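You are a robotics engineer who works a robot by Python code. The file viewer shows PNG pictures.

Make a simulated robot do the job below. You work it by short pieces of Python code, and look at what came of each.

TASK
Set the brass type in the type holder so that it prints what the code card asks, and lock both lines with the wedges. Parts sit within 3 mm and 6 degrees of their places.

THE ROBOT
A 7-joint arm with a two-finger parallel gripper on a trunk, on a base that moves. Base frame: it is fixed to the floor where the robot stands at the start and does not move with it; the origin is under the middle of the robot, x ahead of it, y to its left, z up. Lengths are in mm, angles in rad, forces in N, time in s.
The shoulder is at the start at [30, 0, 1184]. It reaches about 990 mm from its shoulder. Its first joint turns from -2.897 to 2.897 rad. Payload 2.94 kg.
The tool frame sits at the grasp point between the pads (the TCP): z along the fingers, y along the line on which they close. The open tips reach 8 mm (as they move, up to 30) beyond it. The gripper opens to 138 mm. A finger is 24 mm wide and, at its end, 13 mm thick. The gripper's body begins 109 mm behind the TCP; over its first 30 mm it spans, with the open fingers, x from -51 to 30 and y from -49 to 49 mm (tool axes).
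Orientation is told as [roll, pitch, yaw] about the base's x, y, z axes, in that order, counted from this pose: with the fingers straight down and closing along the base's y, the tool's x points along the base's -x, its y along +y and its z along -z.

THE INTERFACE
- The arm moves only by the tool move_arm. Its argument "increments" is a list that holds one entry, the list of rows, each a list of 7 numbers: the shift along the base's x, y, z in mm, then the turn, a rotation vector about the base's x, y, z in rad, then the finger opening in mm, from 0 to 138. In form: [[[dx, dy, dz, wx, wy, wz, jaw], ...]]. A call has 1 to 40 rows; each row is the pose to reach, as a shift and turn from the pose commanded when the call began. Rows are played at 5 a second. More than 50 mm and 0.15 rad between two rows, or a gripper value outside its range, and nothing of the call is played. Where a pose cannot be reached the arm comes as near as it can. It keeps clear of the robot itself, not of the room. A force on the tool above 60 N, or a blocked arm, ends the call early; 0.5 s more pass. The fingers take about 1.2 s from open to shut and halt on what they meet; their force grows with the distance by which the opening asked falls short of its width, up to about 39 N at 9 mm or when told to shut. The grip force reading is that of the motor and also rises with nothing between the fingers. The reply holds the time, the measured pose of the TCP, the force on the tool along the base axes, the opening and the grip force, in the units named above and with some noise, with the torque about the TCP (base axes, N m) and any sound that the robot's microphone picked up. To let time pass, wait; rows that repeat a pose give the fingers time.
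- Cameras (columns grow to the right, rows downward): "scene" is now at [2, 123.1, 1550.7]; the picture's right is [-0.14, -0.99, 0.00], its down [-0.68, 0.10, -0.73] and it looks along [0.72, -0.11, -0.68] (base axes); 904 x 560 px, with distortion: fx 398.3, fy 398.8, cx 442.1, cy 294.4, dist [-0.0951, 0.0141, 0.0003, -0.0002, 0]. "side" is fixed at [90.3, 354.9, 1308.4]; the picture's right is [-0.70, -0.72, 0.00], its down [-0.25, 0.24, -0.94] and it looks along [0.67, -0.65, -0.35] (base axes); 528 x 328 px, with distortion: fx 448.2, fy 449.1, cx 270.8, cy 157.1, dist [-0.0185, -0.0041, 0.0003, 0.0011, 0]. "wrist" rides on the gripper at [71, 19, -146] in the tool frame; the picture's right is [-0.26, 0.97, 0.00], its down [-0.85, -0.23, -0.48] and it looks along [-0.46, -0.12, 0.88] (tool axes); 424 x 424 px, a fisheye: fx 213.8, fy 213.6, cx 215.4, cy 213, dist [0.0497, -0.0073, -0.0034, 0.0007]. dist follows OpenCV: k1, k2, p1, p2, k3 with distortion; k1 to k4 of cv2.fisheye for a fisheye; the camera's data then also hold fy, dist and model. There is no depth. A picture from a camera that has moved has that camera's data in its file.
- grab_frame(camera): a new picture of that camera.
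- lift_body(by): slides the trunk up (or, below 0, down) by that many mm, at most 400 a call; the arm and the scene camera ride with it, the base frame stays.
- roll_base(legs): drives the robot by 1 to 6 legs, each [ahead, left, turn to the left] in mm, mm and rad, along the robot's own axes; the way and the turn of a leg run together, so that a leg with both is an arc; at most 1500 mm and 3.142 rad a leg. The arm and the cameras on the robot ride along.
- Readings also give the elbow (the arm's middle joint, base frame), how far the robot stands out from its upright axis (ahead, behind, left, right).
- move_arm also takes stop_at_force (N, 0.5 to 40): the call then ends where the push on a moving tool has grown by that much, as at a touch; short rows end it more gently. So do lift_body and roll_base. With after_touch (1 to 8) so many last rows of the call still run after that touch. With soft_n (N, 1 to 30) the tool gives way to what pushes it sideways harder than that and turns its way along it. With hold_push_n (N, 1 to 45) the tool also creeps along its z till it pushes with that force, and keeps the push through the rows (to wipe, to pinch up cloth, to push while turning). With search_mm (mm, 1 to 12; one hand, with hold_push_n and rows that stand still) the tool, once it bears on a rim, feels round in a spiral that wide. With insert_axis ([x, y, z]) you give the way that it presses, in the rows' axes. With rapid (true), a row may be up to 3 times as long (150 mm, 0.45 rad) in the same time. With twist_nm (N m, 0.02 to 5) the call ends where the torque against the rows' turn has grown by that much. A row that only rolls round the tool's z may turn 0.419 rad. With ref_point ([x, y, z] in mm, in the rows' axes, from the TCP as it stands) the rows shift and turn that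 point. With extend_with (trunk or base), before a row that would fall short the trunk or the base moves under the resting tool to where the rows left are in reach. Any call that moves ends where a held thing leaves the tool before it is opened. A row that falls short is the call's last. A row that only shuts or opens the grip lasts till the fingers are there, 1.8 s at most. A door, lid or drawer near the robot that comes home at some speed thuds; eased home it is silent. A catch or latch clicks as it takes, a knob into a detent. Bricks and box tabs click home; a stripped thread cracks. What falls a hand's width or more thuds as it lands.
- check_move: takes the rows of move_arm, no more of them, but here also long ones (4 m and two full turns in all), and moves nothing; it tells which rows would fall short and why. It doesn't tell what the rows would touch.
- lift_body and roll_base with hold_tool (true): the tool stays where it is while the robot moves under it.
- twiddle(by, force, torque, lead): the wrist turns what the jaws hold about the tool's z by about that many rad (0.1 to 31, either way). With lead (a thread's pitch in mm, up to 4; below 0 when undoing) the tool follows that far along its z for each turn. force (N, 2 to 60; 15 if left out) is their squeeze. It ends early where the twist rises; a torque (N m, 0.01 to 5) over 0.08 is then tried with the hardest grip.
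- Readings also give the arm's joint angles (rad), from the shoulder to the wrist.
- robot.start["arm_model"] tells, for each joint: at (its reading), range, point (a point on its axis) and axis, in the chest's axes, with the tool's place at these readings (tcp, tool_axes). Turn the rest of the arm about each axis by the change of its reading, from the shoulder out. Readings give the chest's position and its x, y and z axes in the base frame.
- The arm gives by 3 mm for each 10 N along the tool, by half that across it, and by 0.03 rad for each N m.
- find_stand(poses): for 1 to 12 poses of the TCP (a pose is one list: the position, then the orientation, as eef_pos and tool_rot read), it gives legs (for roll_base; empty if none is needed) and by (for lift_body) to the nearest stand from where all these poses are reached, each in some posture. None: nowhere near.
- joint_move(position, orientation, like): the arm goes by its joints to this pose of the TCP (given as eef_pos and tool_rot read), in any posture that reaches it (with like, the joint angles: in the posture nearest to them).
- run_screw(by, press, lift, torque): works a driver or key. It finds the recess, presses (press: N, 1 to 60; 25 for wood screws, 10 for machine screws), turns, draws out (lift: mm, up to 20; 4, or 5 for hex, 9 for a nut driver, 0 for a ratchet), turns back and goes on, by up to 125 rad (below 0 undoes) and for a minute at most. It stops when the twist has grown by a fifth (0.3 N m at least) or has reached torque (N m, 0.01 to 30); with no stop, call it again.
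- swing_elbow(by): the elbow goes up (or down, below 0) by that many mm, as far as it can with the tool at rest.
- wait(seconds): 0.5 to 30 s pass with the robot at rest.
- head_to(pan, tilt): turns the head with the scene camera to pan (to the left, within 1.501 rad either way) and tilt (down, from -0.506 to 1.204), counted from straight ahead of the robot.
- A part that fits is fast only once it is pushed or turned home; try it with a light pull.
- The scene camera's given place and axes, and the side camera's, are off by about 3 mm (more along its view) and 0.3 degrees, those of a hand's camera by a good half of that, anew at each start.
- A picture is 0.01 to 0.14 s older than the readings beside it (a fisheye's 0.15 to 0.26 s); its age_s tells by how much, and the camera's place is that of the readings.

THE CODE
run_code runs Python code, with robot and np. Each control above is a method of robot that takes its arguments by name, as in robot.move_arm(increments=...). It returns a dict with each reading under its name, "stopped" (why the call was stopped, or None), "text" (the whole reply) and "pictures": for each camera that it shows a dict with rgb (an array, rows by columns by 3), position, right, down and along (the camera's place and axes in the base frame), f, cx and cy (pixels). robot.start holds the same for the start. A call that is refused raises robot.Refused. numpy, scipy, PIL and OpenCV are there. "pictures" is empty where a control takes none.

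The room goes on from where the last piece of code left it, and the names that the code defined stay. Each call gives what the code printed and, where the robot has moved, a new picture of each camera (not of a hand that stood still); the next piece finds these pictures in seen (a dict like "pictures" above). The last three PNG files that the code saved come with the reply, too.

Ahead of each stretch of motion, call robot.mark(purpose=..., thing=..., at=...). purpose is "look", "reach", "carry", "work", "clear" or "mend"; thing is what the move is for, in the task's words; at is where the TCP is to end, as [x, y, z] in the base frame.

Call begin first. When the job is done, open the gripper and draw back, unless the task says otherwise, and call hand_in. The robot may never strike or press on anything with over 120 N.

Request:
begin()

```text
The code runs in /workdir/runs/start0.
t: 0.0
eef_pos: [370.8, -221.5, 1110.8]
tool_rot: [0.0, 0.0, 0.0]
contact_force: [0.4, -0.2, -0.4]
wrist_torque: [0.01, 0.02, 0.01]
width: 138.0
grip_force: 0.0
joint angles: [0.442, 0.157, -0.148, 1.958, 0.028, 1.028, -0.602]
elbow: [109.5, -43.1, 1535.4]
trunk travel left (down, up): [-404.0, 50.0]
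robot x, y, heading: [-3.0, 2.7, -0.003]
stands out: [422.0, 283.0, 283.0, 315.0]
chest position: [0.1, 0.9, 1182.3]
chest axes: [[1.0, 0.0, 0.0], [0.0, 1.0, 0.0], [0.0, 0.0, 1.0]]
head pan, tilt: [-0.145, 0.75]
at 0 s; pictures: scene, wrist, side
```

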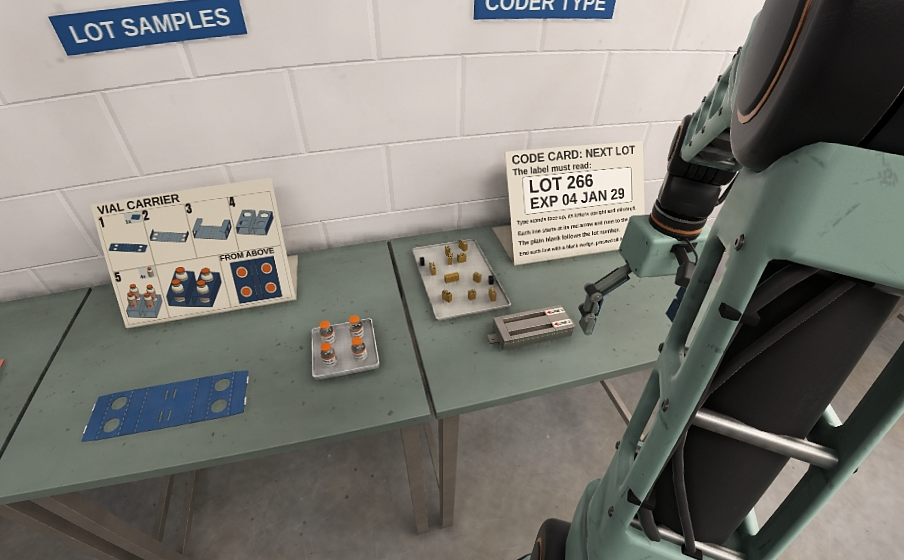

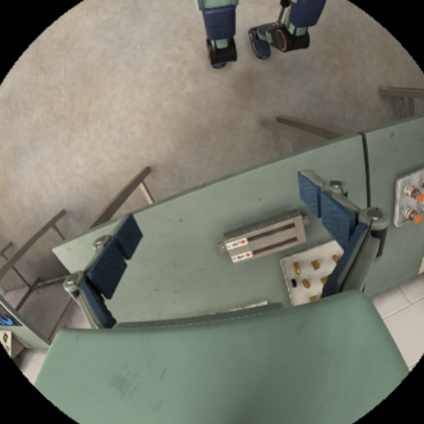

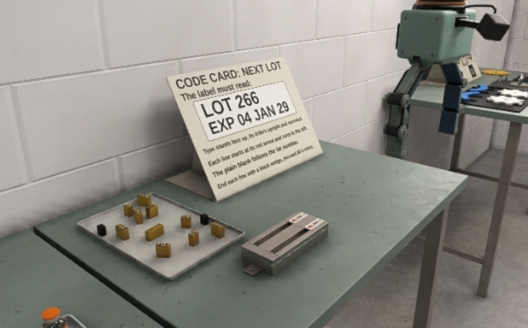

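```python
from PIL import Image
import cv2, json
print(robot.start.keys())
for k,v in robot.start['pictures'].items():
    print(k,{a:(b if a!='rgb' else b.shape) for a,b in v.items()})
print(robot.start['arm_model'])
def crop(p,box,s,name):
    im=Image.fromarray(p['rgb'] if isinstance(p,dict) else p).crop(box)
    im=im.resize((int(im.width*s),int(im.height*s)),Image.LANCZOS); im.save(name)
P=robot.start['pictures']
crop(P['scene'],(490,130,670,280),6,'a.png')
crop(P['scene'],(400,225,600,365),6,'b.png')
crop(P['side'],(60,40,350,300),4,'c.png')
```

```text
dict_keys(['stopped', 'text', 't', 'eef_pos', 'tool_rot', 'contact_force', 'wrist_torque', 'width', 'grip_force', 'joint angles', 'elbow', 'trunk travel left (down, up)', 'robot x, y, heading', 'stands out', 'chest position', 'chest axes', 'head pan, tilt', 'pictures', 'arm_model'])
scene {'position': array([   2. ,  123.1, 1550.7]), 'right': array([-0.1443, -0.9895,  0.    ]), 'down': array([-0.6751,  0.0984, -0.7311]), 'along': array([ 0.7235, -0.1055, -0.6822]), 'f': 398.3, 'cx': 442.1, 'cy': 294.4, 'fy': 398.8, 'dist': array([-0.0951,  0.0141,  0.0003, -0.0002,  0.    ]), 'model': 'radial', 'age_s': 0.034, 'rgb': (560, 904, 3)}
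wrist {'position': array([ 299.9, -201.9, 1256.6]), 'right': array([2.619e-01, 9.652e-01, 3.000e-04]), 'down': array([ 0.8487, -0.2305,  0.4759]), 'along': array([ 0.4594, -0.1243, -0.8795]), 'f': 213.8, 'cx': 215.4, 'cy': 213.0, 'fy': 213.6, 'dist': array([ 0.0497, -0.0073, -0.0034,  0.0007]), 'model': 'fisheye', 'age_s': 0.175, 'rgb': (424, 424, 3)}
side {'position': array([  90.3,  354.9, 1308.4]), 'right': array([-0.6986, -0.7155,  0.    ]), 'down': array([-0.2494,  0.2435, -0.9373]), 'along': array([ 0.6706, -0.6548, -0.3486]), 'f': 448.2, 'cx': 270.8, 'cy': 157.1, 'fy': 449.1, 'dist': array([-0.0185, -0.0041,  0.0003,  0.0011,  0.    ]), 'model': 'radial', 'age_s': 0.101, 'rgb': (328, 528, 3)}
{'at': [0.44209, 0.1576, -0.14853, 1.95774, 0.02705, 1.02817, -0.60266], 'range': [[-2.86234, 2.86234], [-1.46608, 2.05949], [-2.56563, 2.56563], [0.03491, 2.56563], [-2.86234, 2.86234], [-2.00713, 2.00713], [-3.00197, 3.00197]], 'point': [[30.0, 0.0, -140.0], [30.0, 0.0, 0.0], [45.3, -7.3, 106.7], [109.1, -43.0, 350.2], [203.2, -106.6, 321.7], [371.1, -222.2, 198.8], [371.1, -222.2, 128.8]], 'axis': [[0.0, 0.0, -1.0], [0.4278, 0.9039, 0.0], [0.1418, -0.0671, 0.9876], [0.5552, 0.8314, -0.0232], [0.7054, -0.4855, -0.5164], [0.5669, 0.8238, 0.0], [0.0, 0.0, -1.0]], 'slides': [False, False, False, False, False, False, False], 'tcp': [371.1, -222.2, -73.2], 'tool_axes': [[-1.0, 0.0001, 0.0], [0.0001, 1.0, 0.0], [0.0, 0.0, -1.0]]}
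at 0 s; pictures: a.png, b.png, c.png
```

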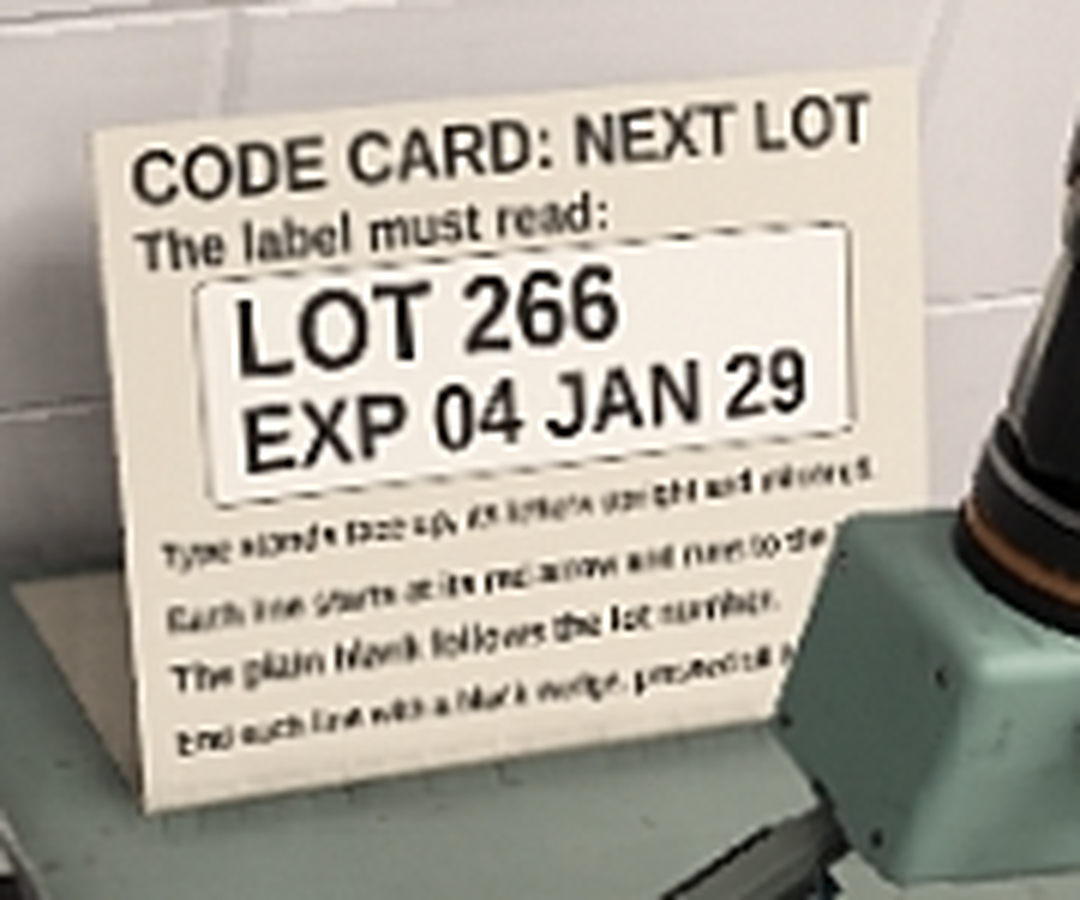

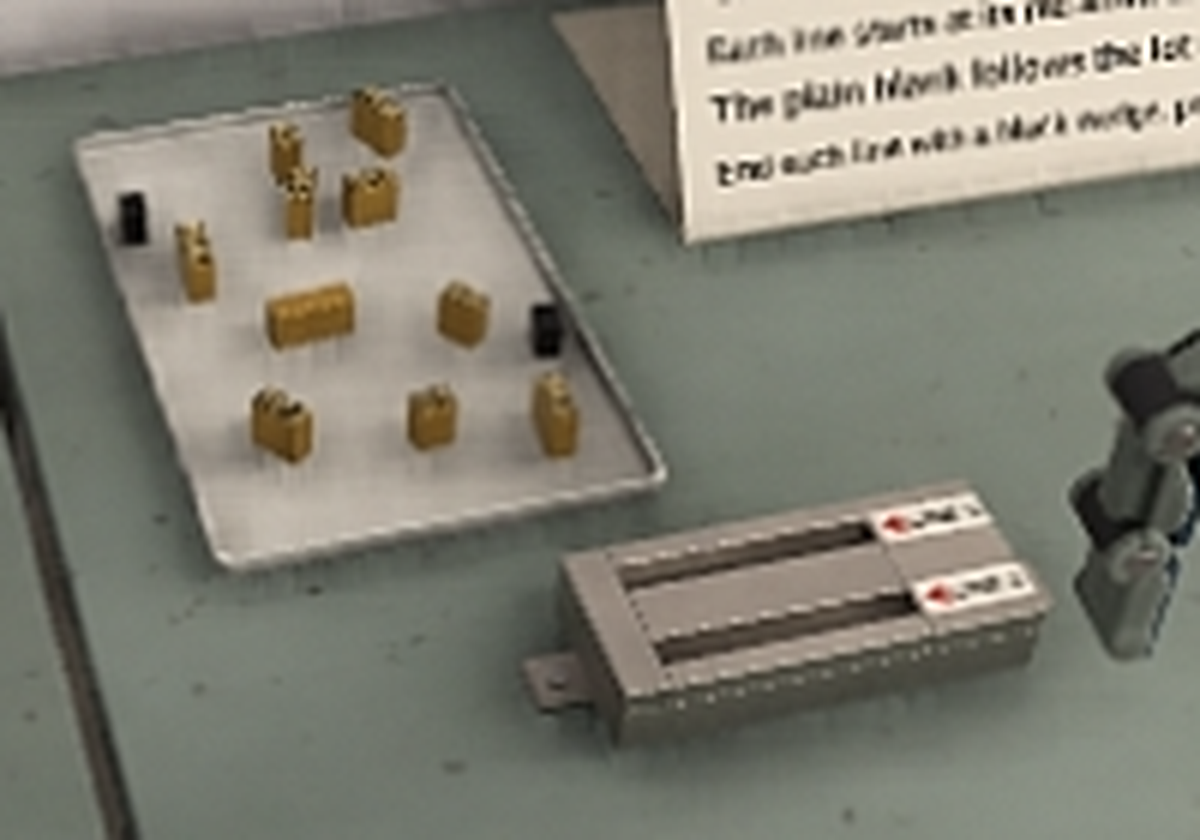

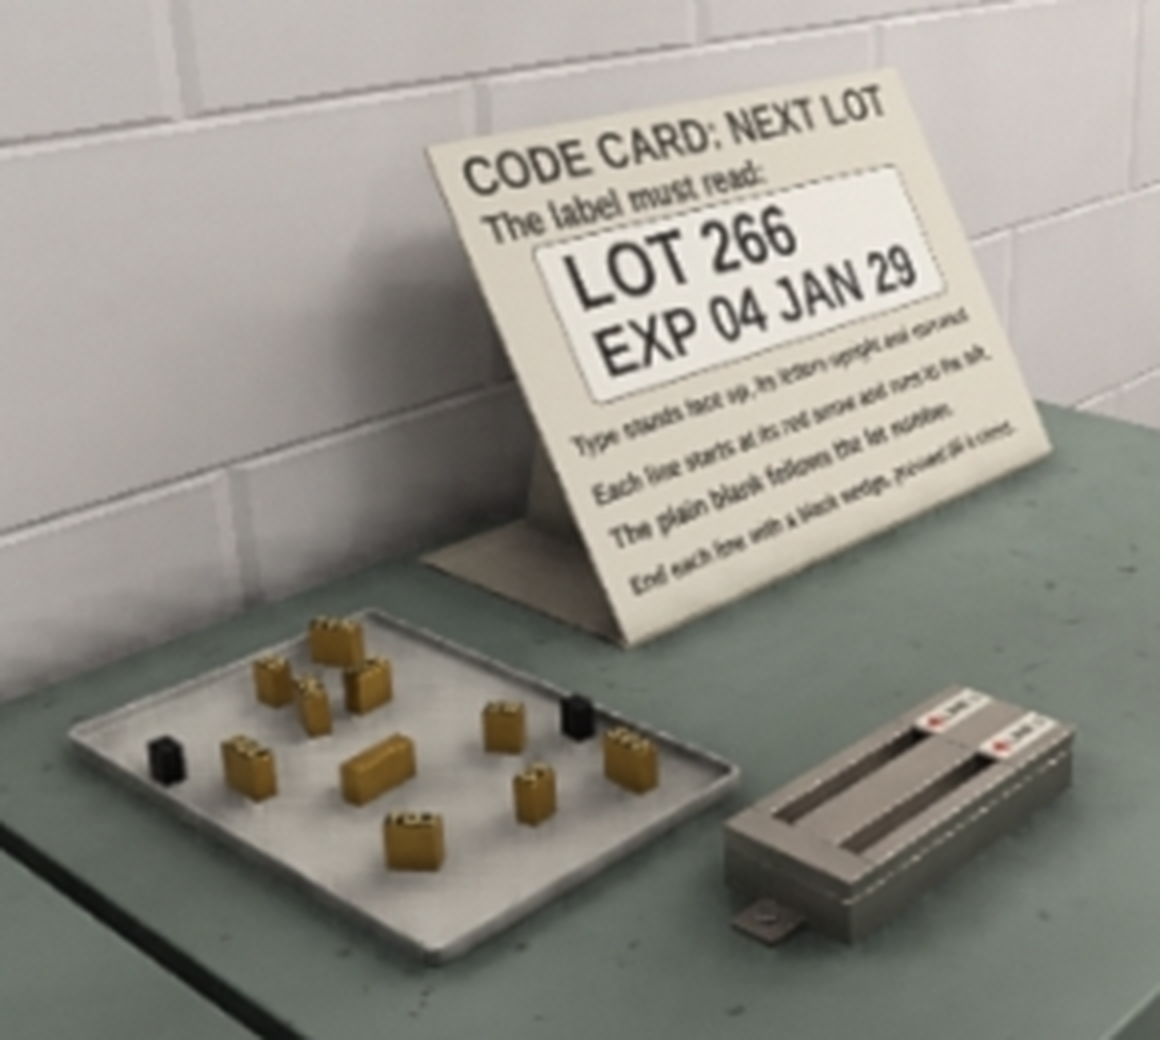

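```python
def proj(c,X):
    X=np.atleast_2d(np.array(X,float))-c['position']
    R=np.array([c['right'],c['down'],c['along']]); q=X@R.T
    d=c['dist']
    if c['model']=='fisheye':
        r=np.hypot(q[:,0],q[:,1]); th=np.arctan2(r,q[:,2])
        td=th*(1+d[0]*th**2+d[1]*th**4+d[2]*th**6+d[3]*th**8)
        s=td/np.maximum(r,1e-9); x=q[:,0]*s; y=q[:,1]*s
    else:
        a=q[:,0]/q[:,2]; b=q[:,1]/q[:,2]; r2=a*a+b*b
        k=1+d[0]*r2+d[1]*r2**2+d[4]*r2**3
        x=a*k+2*d[2]*a*b+d[3]*(r2+2*a*a); y=b*k+d[2]*(r2+2*b*b)+2*d[3]*a*b
    return np.stack([c['f']*x+c['cx'],c['fy']*y+c['cy']],1)
def ray(c,uv):
    uv=np.array(uv,float).reshape(-1,1,2)
    K=np.array([[c['f'],0,c['cx']],[0,c['fy'],c['cy']],[0,0,1]])
    if c['model']=='fisheye': n=cv2.fisheye.undistortPoints(uv,K,np.array(c['dist']))
    else: n=cv2.undistortPoints(uv,K,np.array(c['dist']))
    n=n.reshape(-1,2); R=np.array([c['right'],c['down'],c['along']])
    v=np.c_[n,np.ones(len(n))]@R
    return v/np.linalg.norm(v,axis=1)[:,None]
def onz(c,uv,z):
    v=ray(c,uv); t=(z-c['position'][2])/v[:,2]
    return c['position']+v*t[:,None]
def tri(obs):
    A=np.zeros((3,3));b=np.zeros(3)
    for c,uv in obs:
        v=ray(c,uv)[0];M=np.eye(3)-np.outer(v,v);A+=M;b+=M@c['position']
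    X=np.linalg.solve(A,b)
    return X,[np.round(proj(c,X)[0]-uv,1) for c,uv in obs]
def avg(cam,n=8):
    L=[]
    for i in range(n):
        r=robot.grab_frame(camera=cam); p=r['pictures'][cam]; L.append(p)
    q=dict(L[-1]); q['rgb']=np.clip(np.mean([p['rgb'].astype(float) for p in L],0)+.5,0,255).astype(np.uint8)
    for k in ['position','right','down','along']:
        q[k]=np.mean([p[k] for p in L],0)
    q['all']=L
    return q
S0=avg('scene'); D0=avg('side'); W0=avg('wrist')
print([p['position'] for p in W0['all']],[p['position'] for p in S0['all']])
r=robot.grab_frame(camera='side');print(r['text'])
crop(D0,(195,120,330,205),9,'a.png')
crop(S0,(400,225,600,365),6,'b.png')
crop(D0,(70,180,340,290),5,'c.png')
```

```text
[array([ 299.9, -201.9, 1256.6]), array([ 299.9, -201.9, 1256.6]), array([ 299.9, -201.9, 1256.6]), array([ 299.9, -201.9, 1256.6]), array([ 299.9, -201.9, 1256.6]), array([ 299.9, -201.9, 1256.6]), array([ 299.9, -201.9, 1256.6]), array([ 299.9, -201.9, 1256.6])] [array([   2. ,  123.1, 1550.7]), array([   2. ,  123.1, 1550.7]), array([   2. ,  123.1, 1550.7]), array([   2. ,  123.1, 1550.7]), array([   2. ,  123.1, 1550.7]), array([   2. ,  123.1, 1550.7]), array([   2. ,  123.1, 1550.7]), array([   2. ,  123.1, 1550.7])]
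taken
at 0 s; pictures: a.png, b.png, c.png
```

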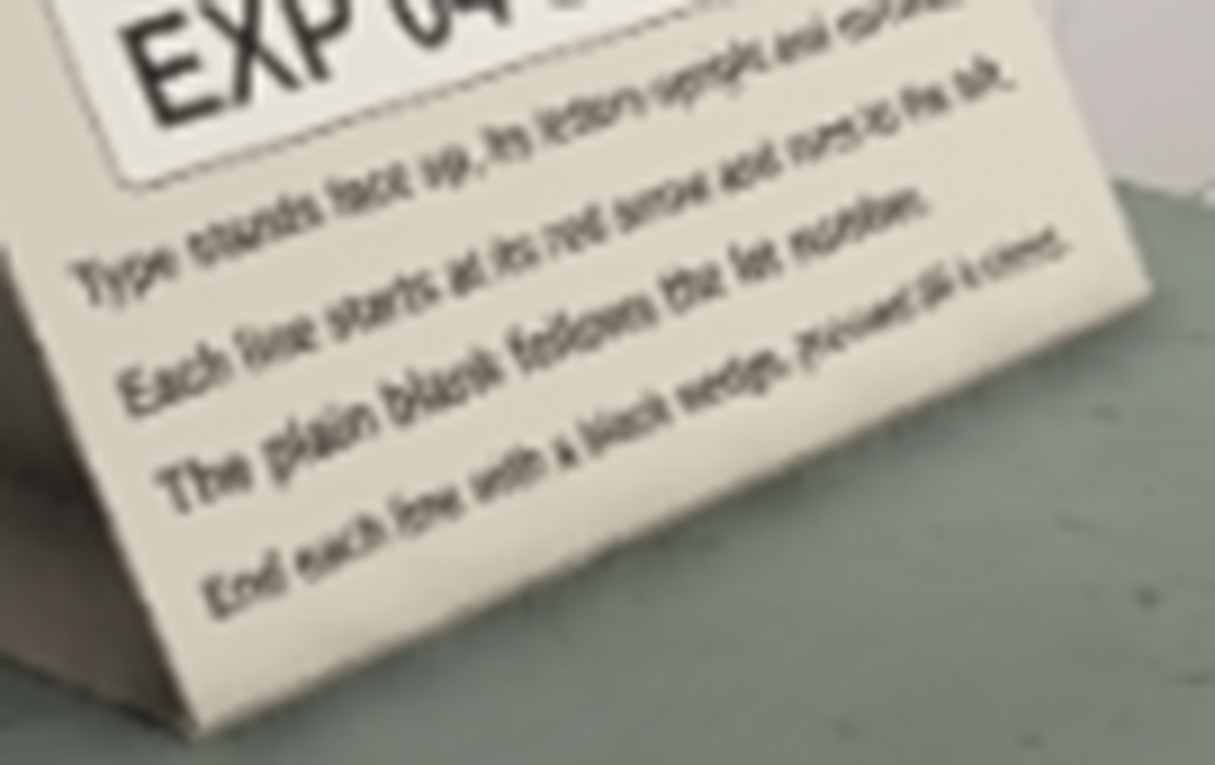

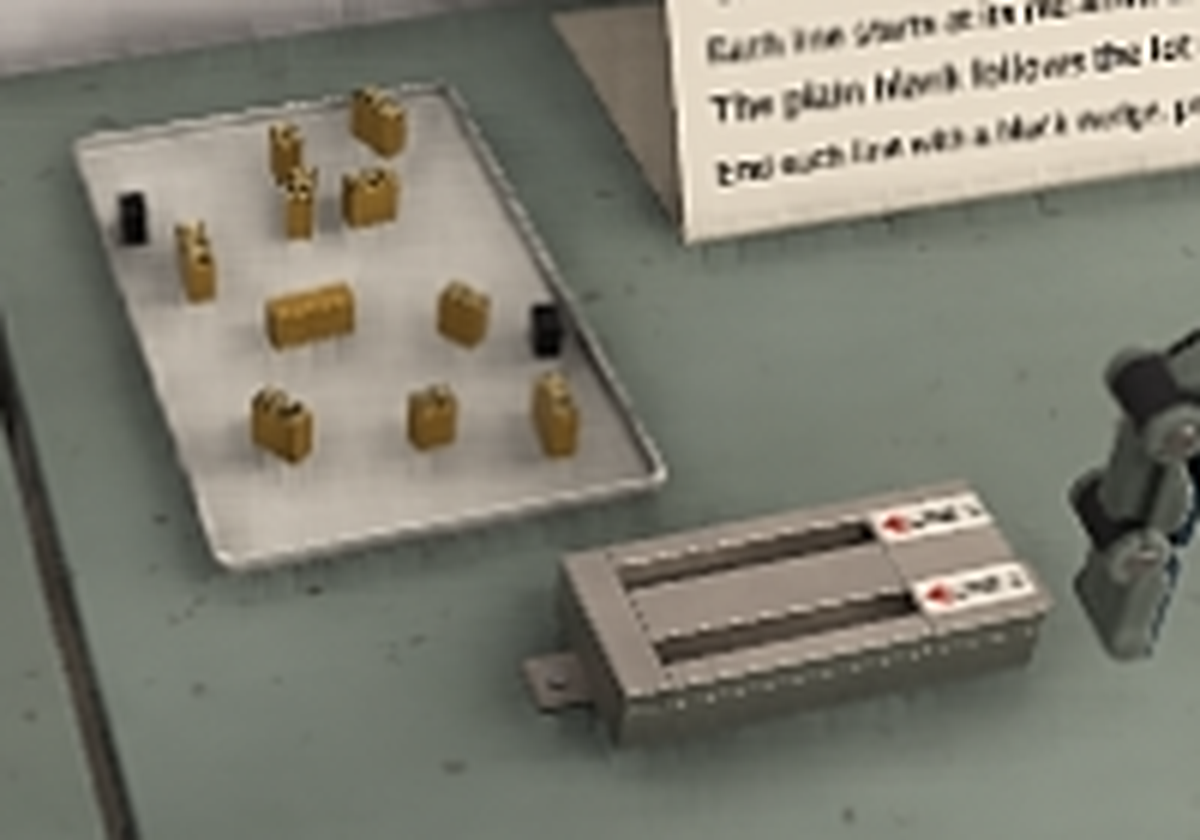

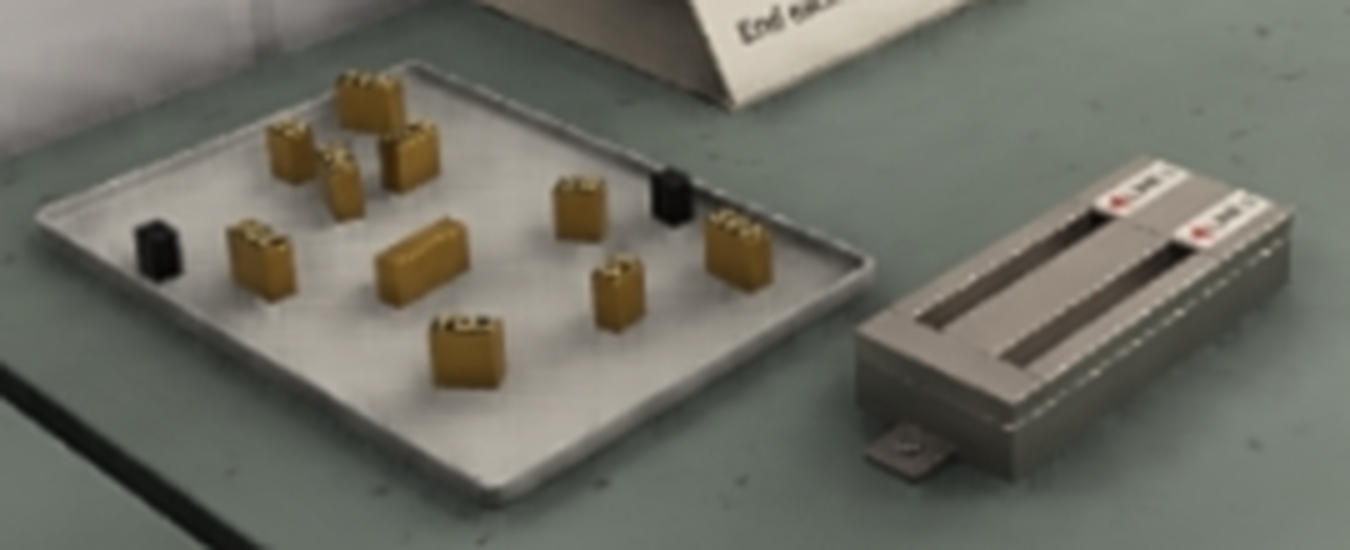

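```python
def cs(X,Y): return np.array([400+X/6-.5,225+Y/6-.5])
def cd(X,Y): return np.array([70+X/5-.5,180+Y/5-.5])
pts={'trayFL':((226,562),(492,490)),'trayFR':((664,474),(872,260)),'trayBR':((445,85),(412,62)),'trayBL':((75,145),(37,215)),
'hFLtop':((625,698),(1013,408)),'hBLtop':((562,558),(858,328)),'hBRtop':((966,480),(1143,155)),'hFRtop':((1050,603),(1293,205)),'hFLbot':((618,748),(1015,480)),
'screw':((558,685),(908,443)),'arr1':((897,523),(1120,202)),'arr2':((938,594),(1200,233)),'card':((686,243),(735,107)),
'wA':((133,218),(158,250)),'wB':((546,329),(672,196)),'blank':((311,315),(423,262)),
'p1':((282,425),(467,351)),'p2':((432,417),(618,292)),'p3':((555,415),(739,250)),'p4':((463,314),(580,208)),'p5':((197,262),(262,260)),
'p6':((299,203),(341,183)),'p7':((370,196),(410,156)),'p8':((286,152),(291,151)),'p9':((378,122),(370,102))}
T={}
for k,(a,b) in pts.items():
    X,e=tri([(S0,cs(*a)),(D0,cd(*b))]);T[k]=X;print(k,X.round(1),e)
for k,a,b in [('cardTL',(490+93/6,130+130/6),(60+426/4,40+146/4)),('cardTR',(490+917/6,130+66/6),(60+896/4,40+67/4))]:
    print(k,tri([(S0,np.array(a)-.5),(D0,np.array(b)-.5)]))
crop(W0,(210,195,360,315),8,'a.png')
```

```text
trayFL [652.4  41.1 864.5] [array([-0.4, -0.8]), array([1. , 0.8])]
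trayFR [ 672.  -142.8  868.8] [array([-0.5, -0.9]), array([1. , 0.9])]
trayBR [ 955.  -108.4  869.6] [array([-0.7, -1. ]), array([1.3, 1. ])]
trayBL [929.7  77.1 870.7] [array([-0.7, -0.9]), array([1.4, 1. ])]
hFLtop [541.2 -90.3 888.4] [array([-0.4, -0.8]), array([0.9, 0.8])]
hBLtop [610.8 -83.1 891.1] [array([-0.4, -0.9]), array([0.9, 0.8])]
hBRtop [ 632.1 -254.5  888.6] [array([-0.5, -1.1]), array([1.1, 0.9])]
hFRtop [ 560.5 -261.2  891.4] [array([-0.5, -1. ]), array([1. , 0.8])]
hFLbot [540.6 -90.6 860.3] [array([-0.3, -0.8]), array([0.8, 0.7])]
screw [572.6 -73.8 865.5] [array([-0.8, -1.7]), array([1.9, 1.7])]
arr1 [ 612.  -218.6  888.9] [array([-0.4, -0.9]), array([0.9, 0.8])]
arr2 [ 572.8 -221.   889.8] [array([-0.5, -1. ]), array([1. , 0.9])]
card [ 826.6 -196.4  861.7] [array([-0.6, -1.1]), array([1.2, 1. ])]
wA [867.2  55.4 872.1] [array([-0.6, -0.8]), array([1.1, 0.9])]
wB [ 763.3 -114.5  872.4] [array([-0.5, -0.8]), array([0.9, 0.8])]
blank [788.6 -14.8 871.2] [array([-0.5, -0.8]), array([1. , 0.8])]
p1 [718.4   8.8 873.4] [array([-0.5, -0.8]), array([1. , 0.9])]
p2 [714.6 -53.9 873.2] [array([-0.5, -0.9]), array([1. , 0.9])]
p3 [ 706.9 -104.9  874.3] [array([-0.4, -0.8]), array([0.9, 0.8])]
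p4 [777.2 -80.  874.1] [array([-0.6, -1. ]), array([1.2, 1. ])]
p5 [830.5  30.4 872.8] [array([-0.6, -0.8]), array([1.1, 0.9])]
p6 [863.7 -21.4 874.5] [array([-0.5, -0.7]), array([0.9, 0.7])]
p7 [865.7 -54.8 873.8] [array([-0.6, -0.9]), array([1.1, 0.9])]
p8 [905.8 -21.6 873.2] [array([-0.6, -0.9]), array([1.1, 0.9])]
p9 [922.9 -68.8 874. ] [array([-0.7, -1. ]), array([1.2, 1. ])]
cardTL (array([ 977.79938919, -183.86134984, 1125.25593072]), [array([-0.8, -1.1]), array([1.2, 1. ])])
cardTR (array([1016.80423854, -605.47869633, 1125.00484666]), [array([-0.7, -1. ]), array([0.9, 0.8])])
at 0 s; pictures: a.png
```

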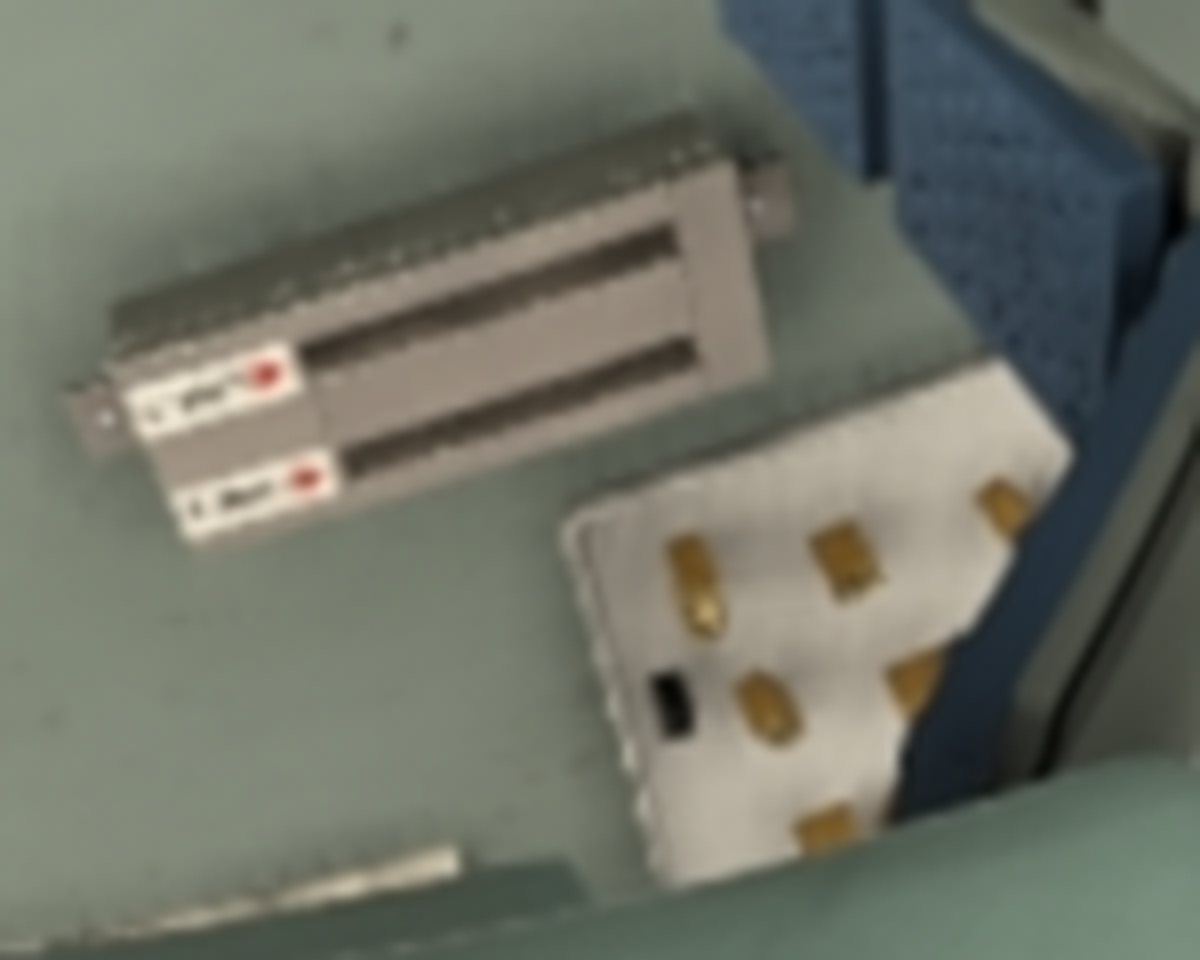

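```python
print(onz(S0,[[437,413],[655,361],[0,497],[388,241],[494,226]],860).round())
print(onz(S0,[[421,530],[447,525]],0).round())
for yaw in [0,1.5,-1.5,3.0]:
    poses=[[*T[k][:2],880,0,0,yaw] for k in ['p9','p8','wA','p1','arr2','arr1']]+[[922,-68,960,0,0,yaw]]
    r=robot.find_stand(poses=poses);print(yaw,r['text'])
def rect(c,x0,x1,y0,y1,z,s,interp=cv2.INTER_CUBIC):
    # top view: up=+x, left=+y
    xs=np.arange(x1,x0,-1/s);ys=np.arange(y1,y0,-1/s)
    Y,X=np.meshgrid(ys,xs)
    uv=proj(c,np.c_[X.ravel(),Y.ravel(),np.full(X.size,z)]).astype(np.float32)
    return cv2.remap(c['rgb'],uv[:,0].reshape(X.shape),uv[:,1].reshape(X.shape),interp)
Image.fromarray(rect(S0,350,1100,-450,350,860,1.3)).save('a.png')
crop(W0,(0,0,424,424),2.5,'b.png')
crop(D0,(370,0,528,170),6,'c.png')
```

```text
[[ 403.   75.  860.]
 [ 453. -419.  860.]
 [ 322.  881.  860.]
 [ 988.  142.  860.]
 [1021. -190.  860.]]
[[440. 135.   0.]
 [444.  41.   0.]]
0 legs: [[450.0, -300.0, 0.0]]
by: -300.0
1.5 legs: [[450.0, -300.0, 0.0]]
by: -300.0
-1.5 legs: [[450.0, -300.0, 0.0]]
by: -300.0
3.0 legs: [[450.0, -300.0, 0.0]]
by: -300.0
at 0 s; pictures: scene, wrist, side, a.png, b.png, c.png
```

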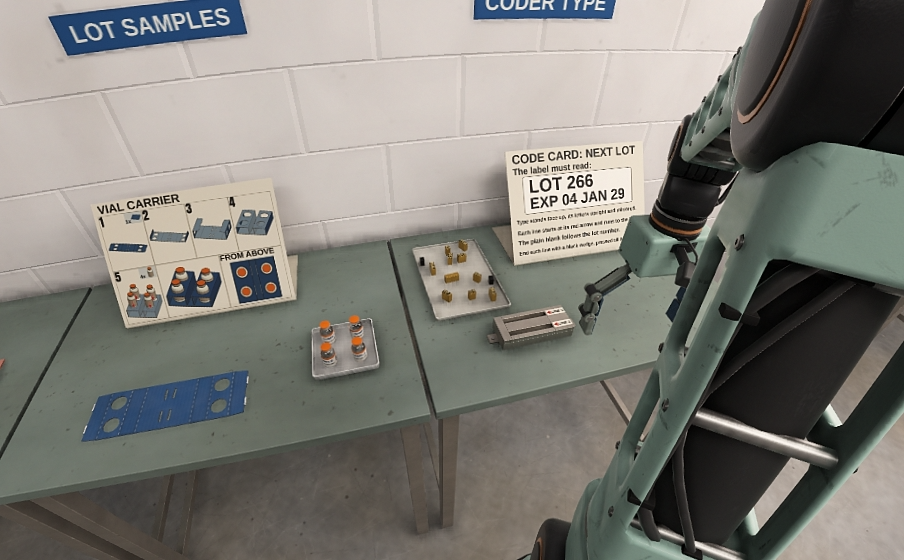

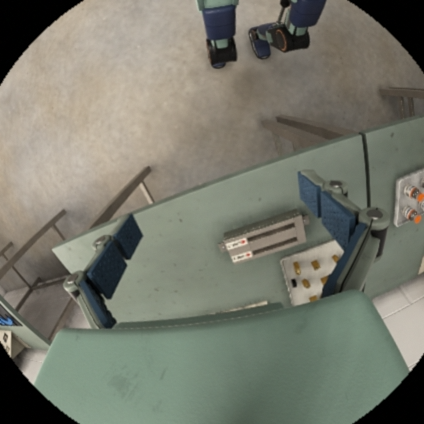

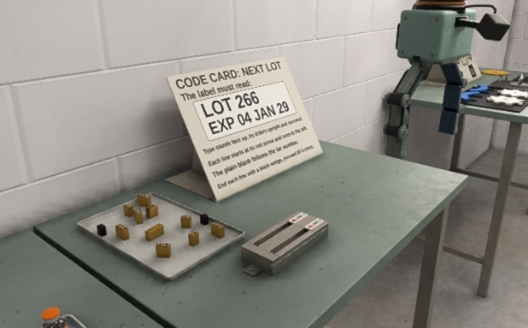

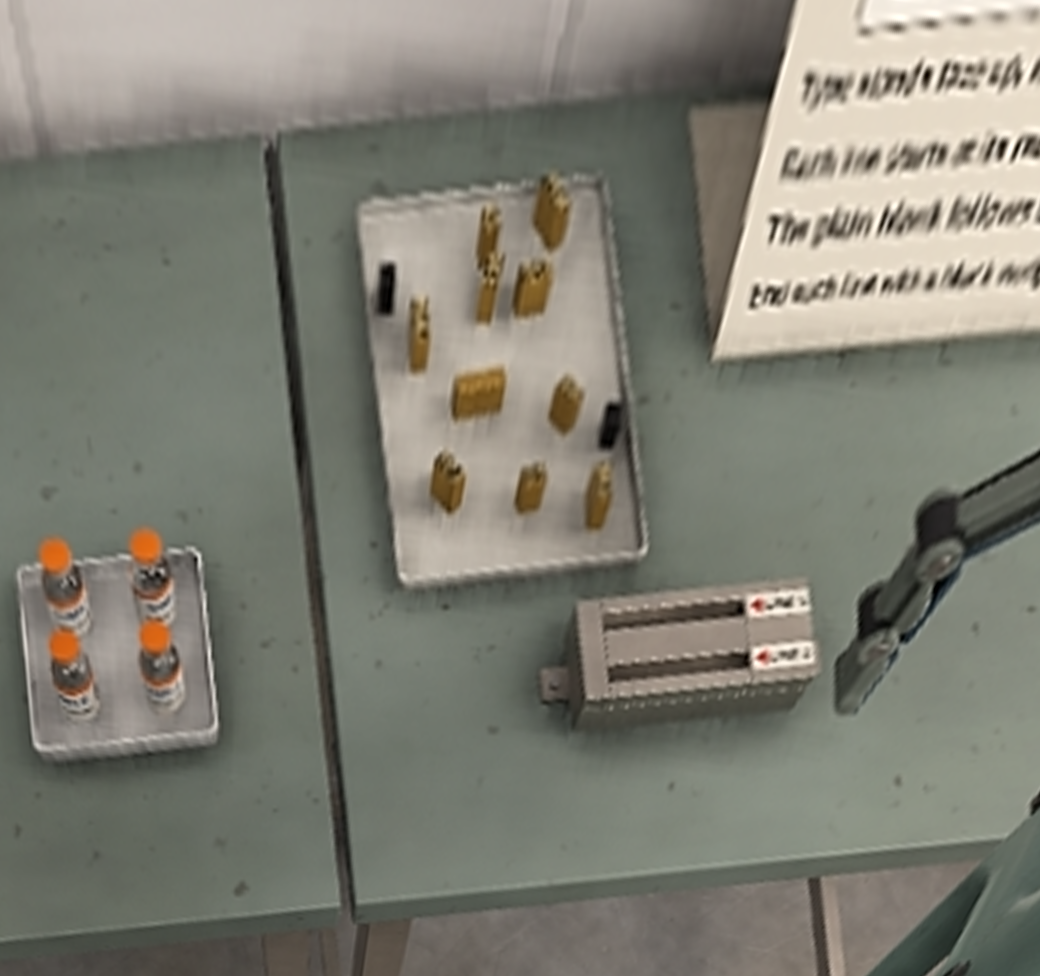

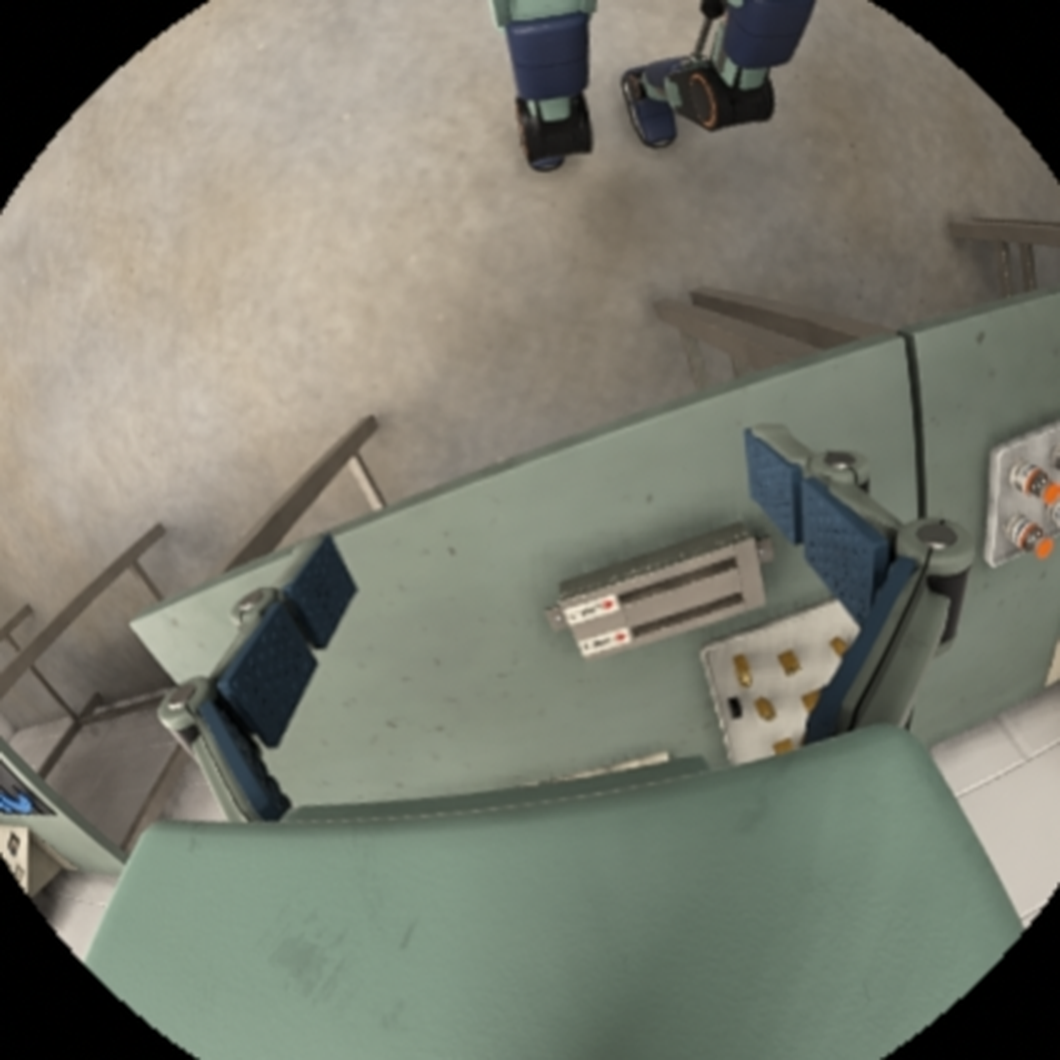

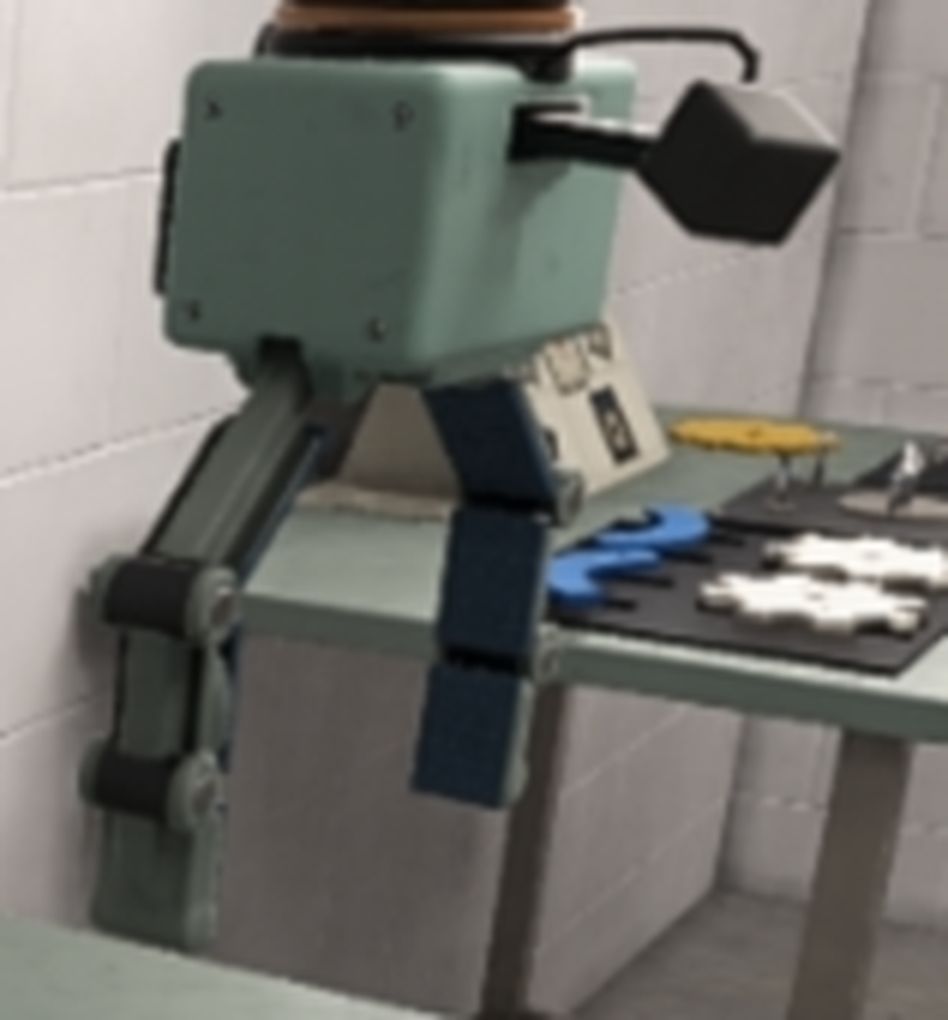

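```python
for k in ['p1','wB','blank','p5','p6','p7','wA','p8','p9']:
    r=robot.find_stand(poses=[[*T[k][:2],890,0,0,0]]);print(k,T[k].round(),r['text'].replace('\n',' '))
p0=np.array(robot.start['eef_pos'])
for k in ['p1','blank','p6','p9']:
    d=np.array([*T[k][:2],890])-p0
    print(k,robot.check_move(increments=[[[*d,0,0,0,60]]])['text'])
```

```text
p1 [718.   9. 873.] legs: [[150.0, -75.0, 0.0]] by: 0.0
wB [ 763. -114.  872.] legs: [[150.0, -75.0, 0.0]] by: 0.0
blank [789. -15. 871.] legs: [[225.0, -225.0, 0.0]] by: 0.0
p5 [830.  30. 873.] legs: [[300.0, -300.0, 0.0]] by: 0.0
p6 [864. -21. 874.] legs: [[450.0, -300.0, 0.0]] by: -300.0
p7 [866. -55. 874.] legs: [[300.0, -300.0, 0.0]] by: 0.0
wA [867.  55. 872.] legs: [[450.0, -300.0, 0.0]] by: -300.0
p8 [906. -22. 873.] legs: [[450.0, -300.0, 0.0]] by: -300.0
p9 [923. -69. 874.] legs: [[450.0, -300.0, 0.0]] by: -300.0
p1 every row is in reach
blank would fall short: row 1 (row 1: the arm is stretched; short by 57.0 mm and 0.0 rad; no clear posture reaches the last pose from here; it does with the base 100.0 mm ahead and 0.0 to the left; it does with the tool turned by [0.0, -0.524, 0.0] rad about the base axes; with extend_with the robot looks for a place from which the rows are in reach)
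p6 would fall short: row 1 (row 1: the arm is stretched; short by 145.0 mm and 0.0 rad; no clear posture reaches the last pose from here; it does with the base 200.0 mm ahead and 0.0 to the left; with extend_with the robot looks for a place from which the rows are in reach)
p9 would fall short: row 1 (row 1: the arm is stretched; short by 214.0 mm and 0.0 rad; no clear posture reaches the last pose from here; it does with the base 300.0 mm ahead and 0.0 to the left; with extend_with the robot looks for a place from which the rows are in reach)
at 0 s; pictures: scene, wrist, side
```

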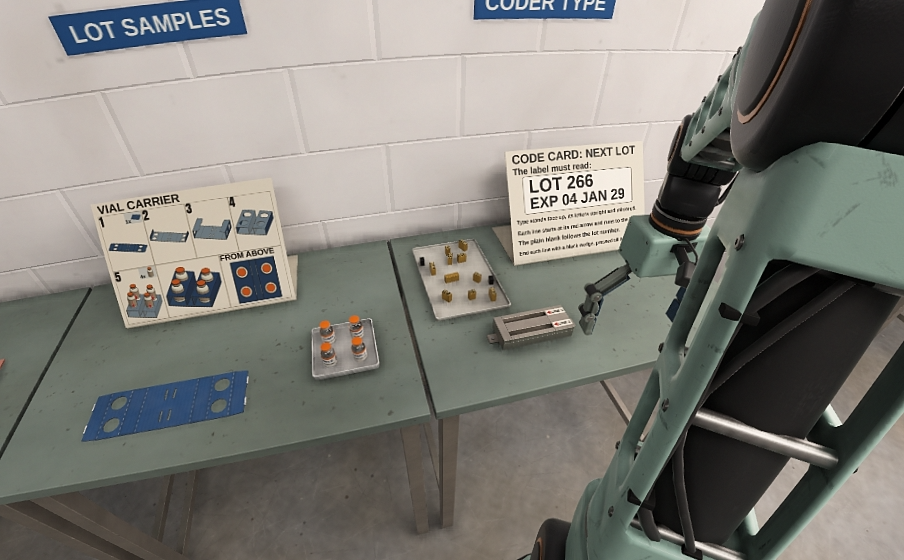

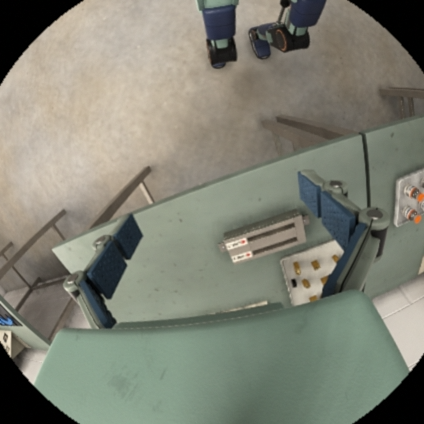

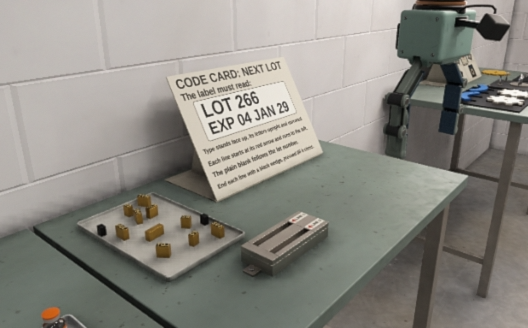

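```python
def Rz(a): return np.array([[np.cos(a),-np.sin(a),0],[np.sin(a),np.cos(a),0],[0,0,1]])
def chk(stand,P,yaw):
    q=Rz(-stand[2])@(np.array(P)-[stand[0],stand[1],0]); d=q-p0
    m=Rz(-stand[2])@(np.array([750,-50,960])-[stand[0],stand[1],0])-p0
    return robot.check_move(increments=[[[*m,0,0,0,60],[*d,0,0,yaw-stand[2],60]]])['text'][:150]
for st in [(255,-240,.1)]:
    for nm,Pp in [('p9',[923,-69,895]),('p9up',[923,-69,950]),('p8',[906,-22,895]),('wA',[867,55,895]),('l2s',[570,-197,915]),('l2e',[560,-112,915]),('l1s',[610,-193,915])]:
        for yaw in [-1.46,0,1.68]:
            print(st,nm,yaw,chk(st,Pp,yaw))
crop(S0,(380,400,640,560),4,'a.png')
```

```text
(255, -240, 0.1) p9 -1.46 every row is in reach
(255, -240, 0.1) p9 0 every row is in reach
(255, -240, 0.1) p9 1.68 every row is in reach
(255, -240, 0.1) p9up -1.46 every row is in reach
(255, -240, 0.1) p9up 0 every row is in reach
(255, -240, 0.1) p9up 1.68 every row is in reach
(255, -240, 0.1) p8 -1.46 every row is in reach
(255, -240, 0.1) p8 0 every row is in reach
(255, -240, 0.1) p8 1.68 every row is in reach
(255, -240, 0.1) wA -1.46 every row is in reach
(255, -240, 0.1) wA 0 every row is in reach
(255, -240, 0.1) wA 1.68 every row is in reach
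(255, -240, 0.1) l2s -1.46 every row is in reach
(255, -240, 0.1) l2s 0 every row is in reach
(255, -240, 0.1) l2s 1.68 every row is in reach
(255, -240, 0.1) l2e -1.46 every row is in reach
(255, -240, 0.1) l2e 0 every row is in reach
(255, -240, 0.1) l2e 1.68 every row is in reach
(255, -240, 0.1) l1s -1.46 every row is in reach
(255, -240, 0.1) l1s 0 every row is in reach
(255, -240, 0.1) l1s 1.68 every row is in reach
at 0 s; pictures: scene, wrist, side, a.png
```

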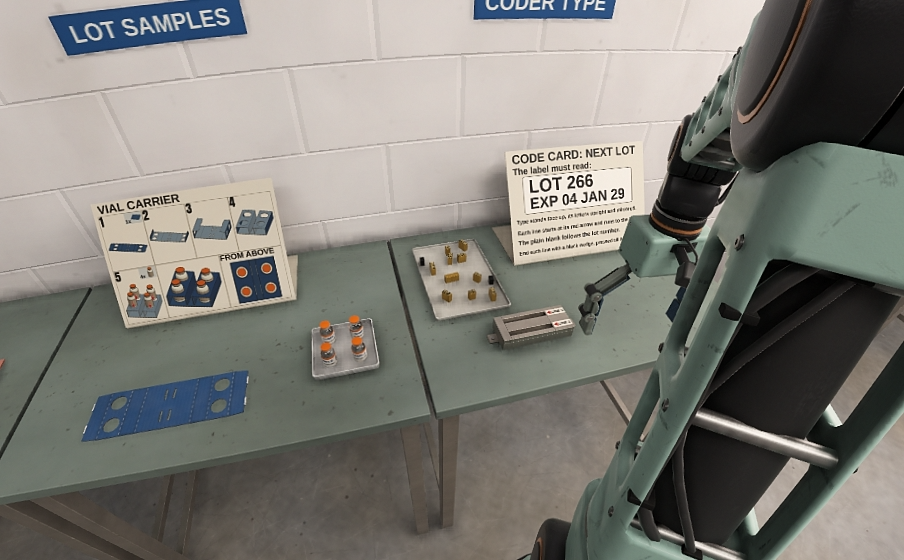

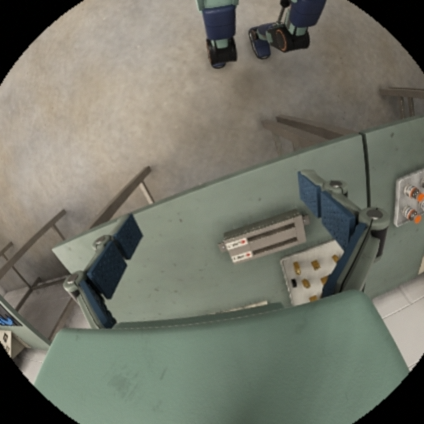

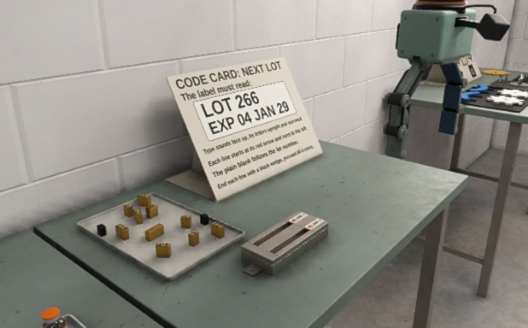

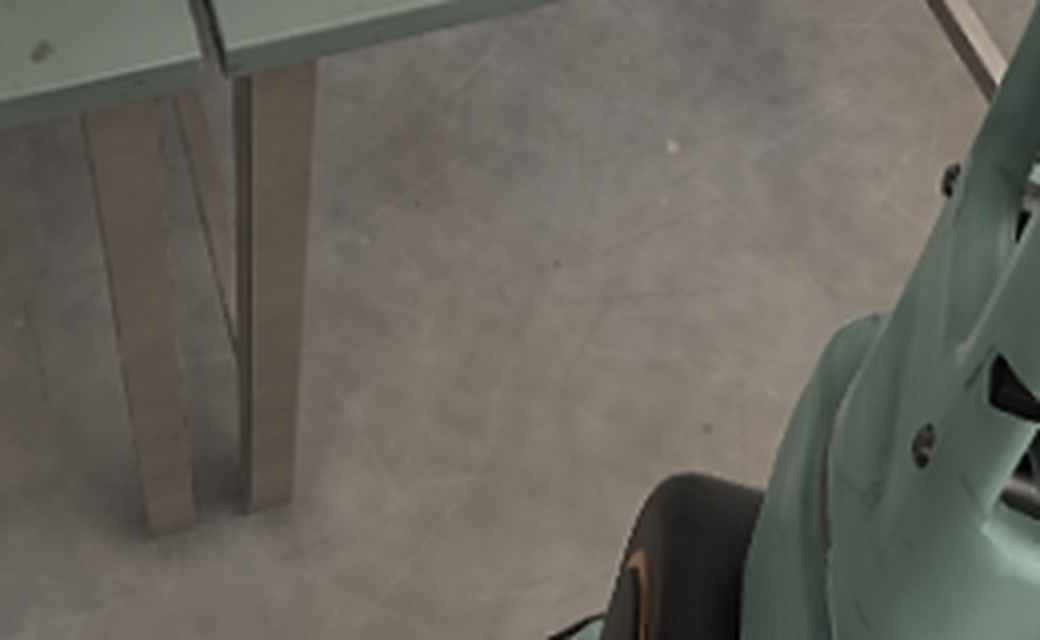

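```python
print(onz(W0,[[150,167]],0), onz(S0,[[452.5,525]],0))
robot.mark(purpose='reach',thing='brass type in the tray',at=[646,-424,1111])
r=robot.roll_base(legs=[[246,-255,0.1]]);print(r['text'])
```

```text
[[ 536.27957806 -686.21168618    0.        ]] [[440.65517712  21.22139547   0.        ]]
t: 2.9
eef_pos: [649.4, -425.4, 1110.8]
tool_rot: [0.0, -0.001, 0.099]
contact_force: [0.4, 1.0, -0.7]
wrist_torque: [0.0, 0.04, 0.0]
width: 138.0
grip_force: 0.1
joint angles: [0.442, 0.157, -0.148, 1.958, 0.028, 1.028, -0.602]
elbow: [372.3, -272.5, 1534.4]
trunk travel left (down, up): [-404.0, 50.0]
robot x, y, heading: [260.4, -241.1, 0.101]
stands out: [422.0, 283.0, 283.0, 315.0]
chest position: [258.5, -241.5, 1183.5]
chest axes: [[0.9951, 0.0993, 0.0003], [-0.0993, 0.9951, -0.0002], [-0.0003, 0.0001, 1.0]]
head pan, tilt: [-0.145, 0.75]
at 3 s; pictures: scene, wrist, side
```

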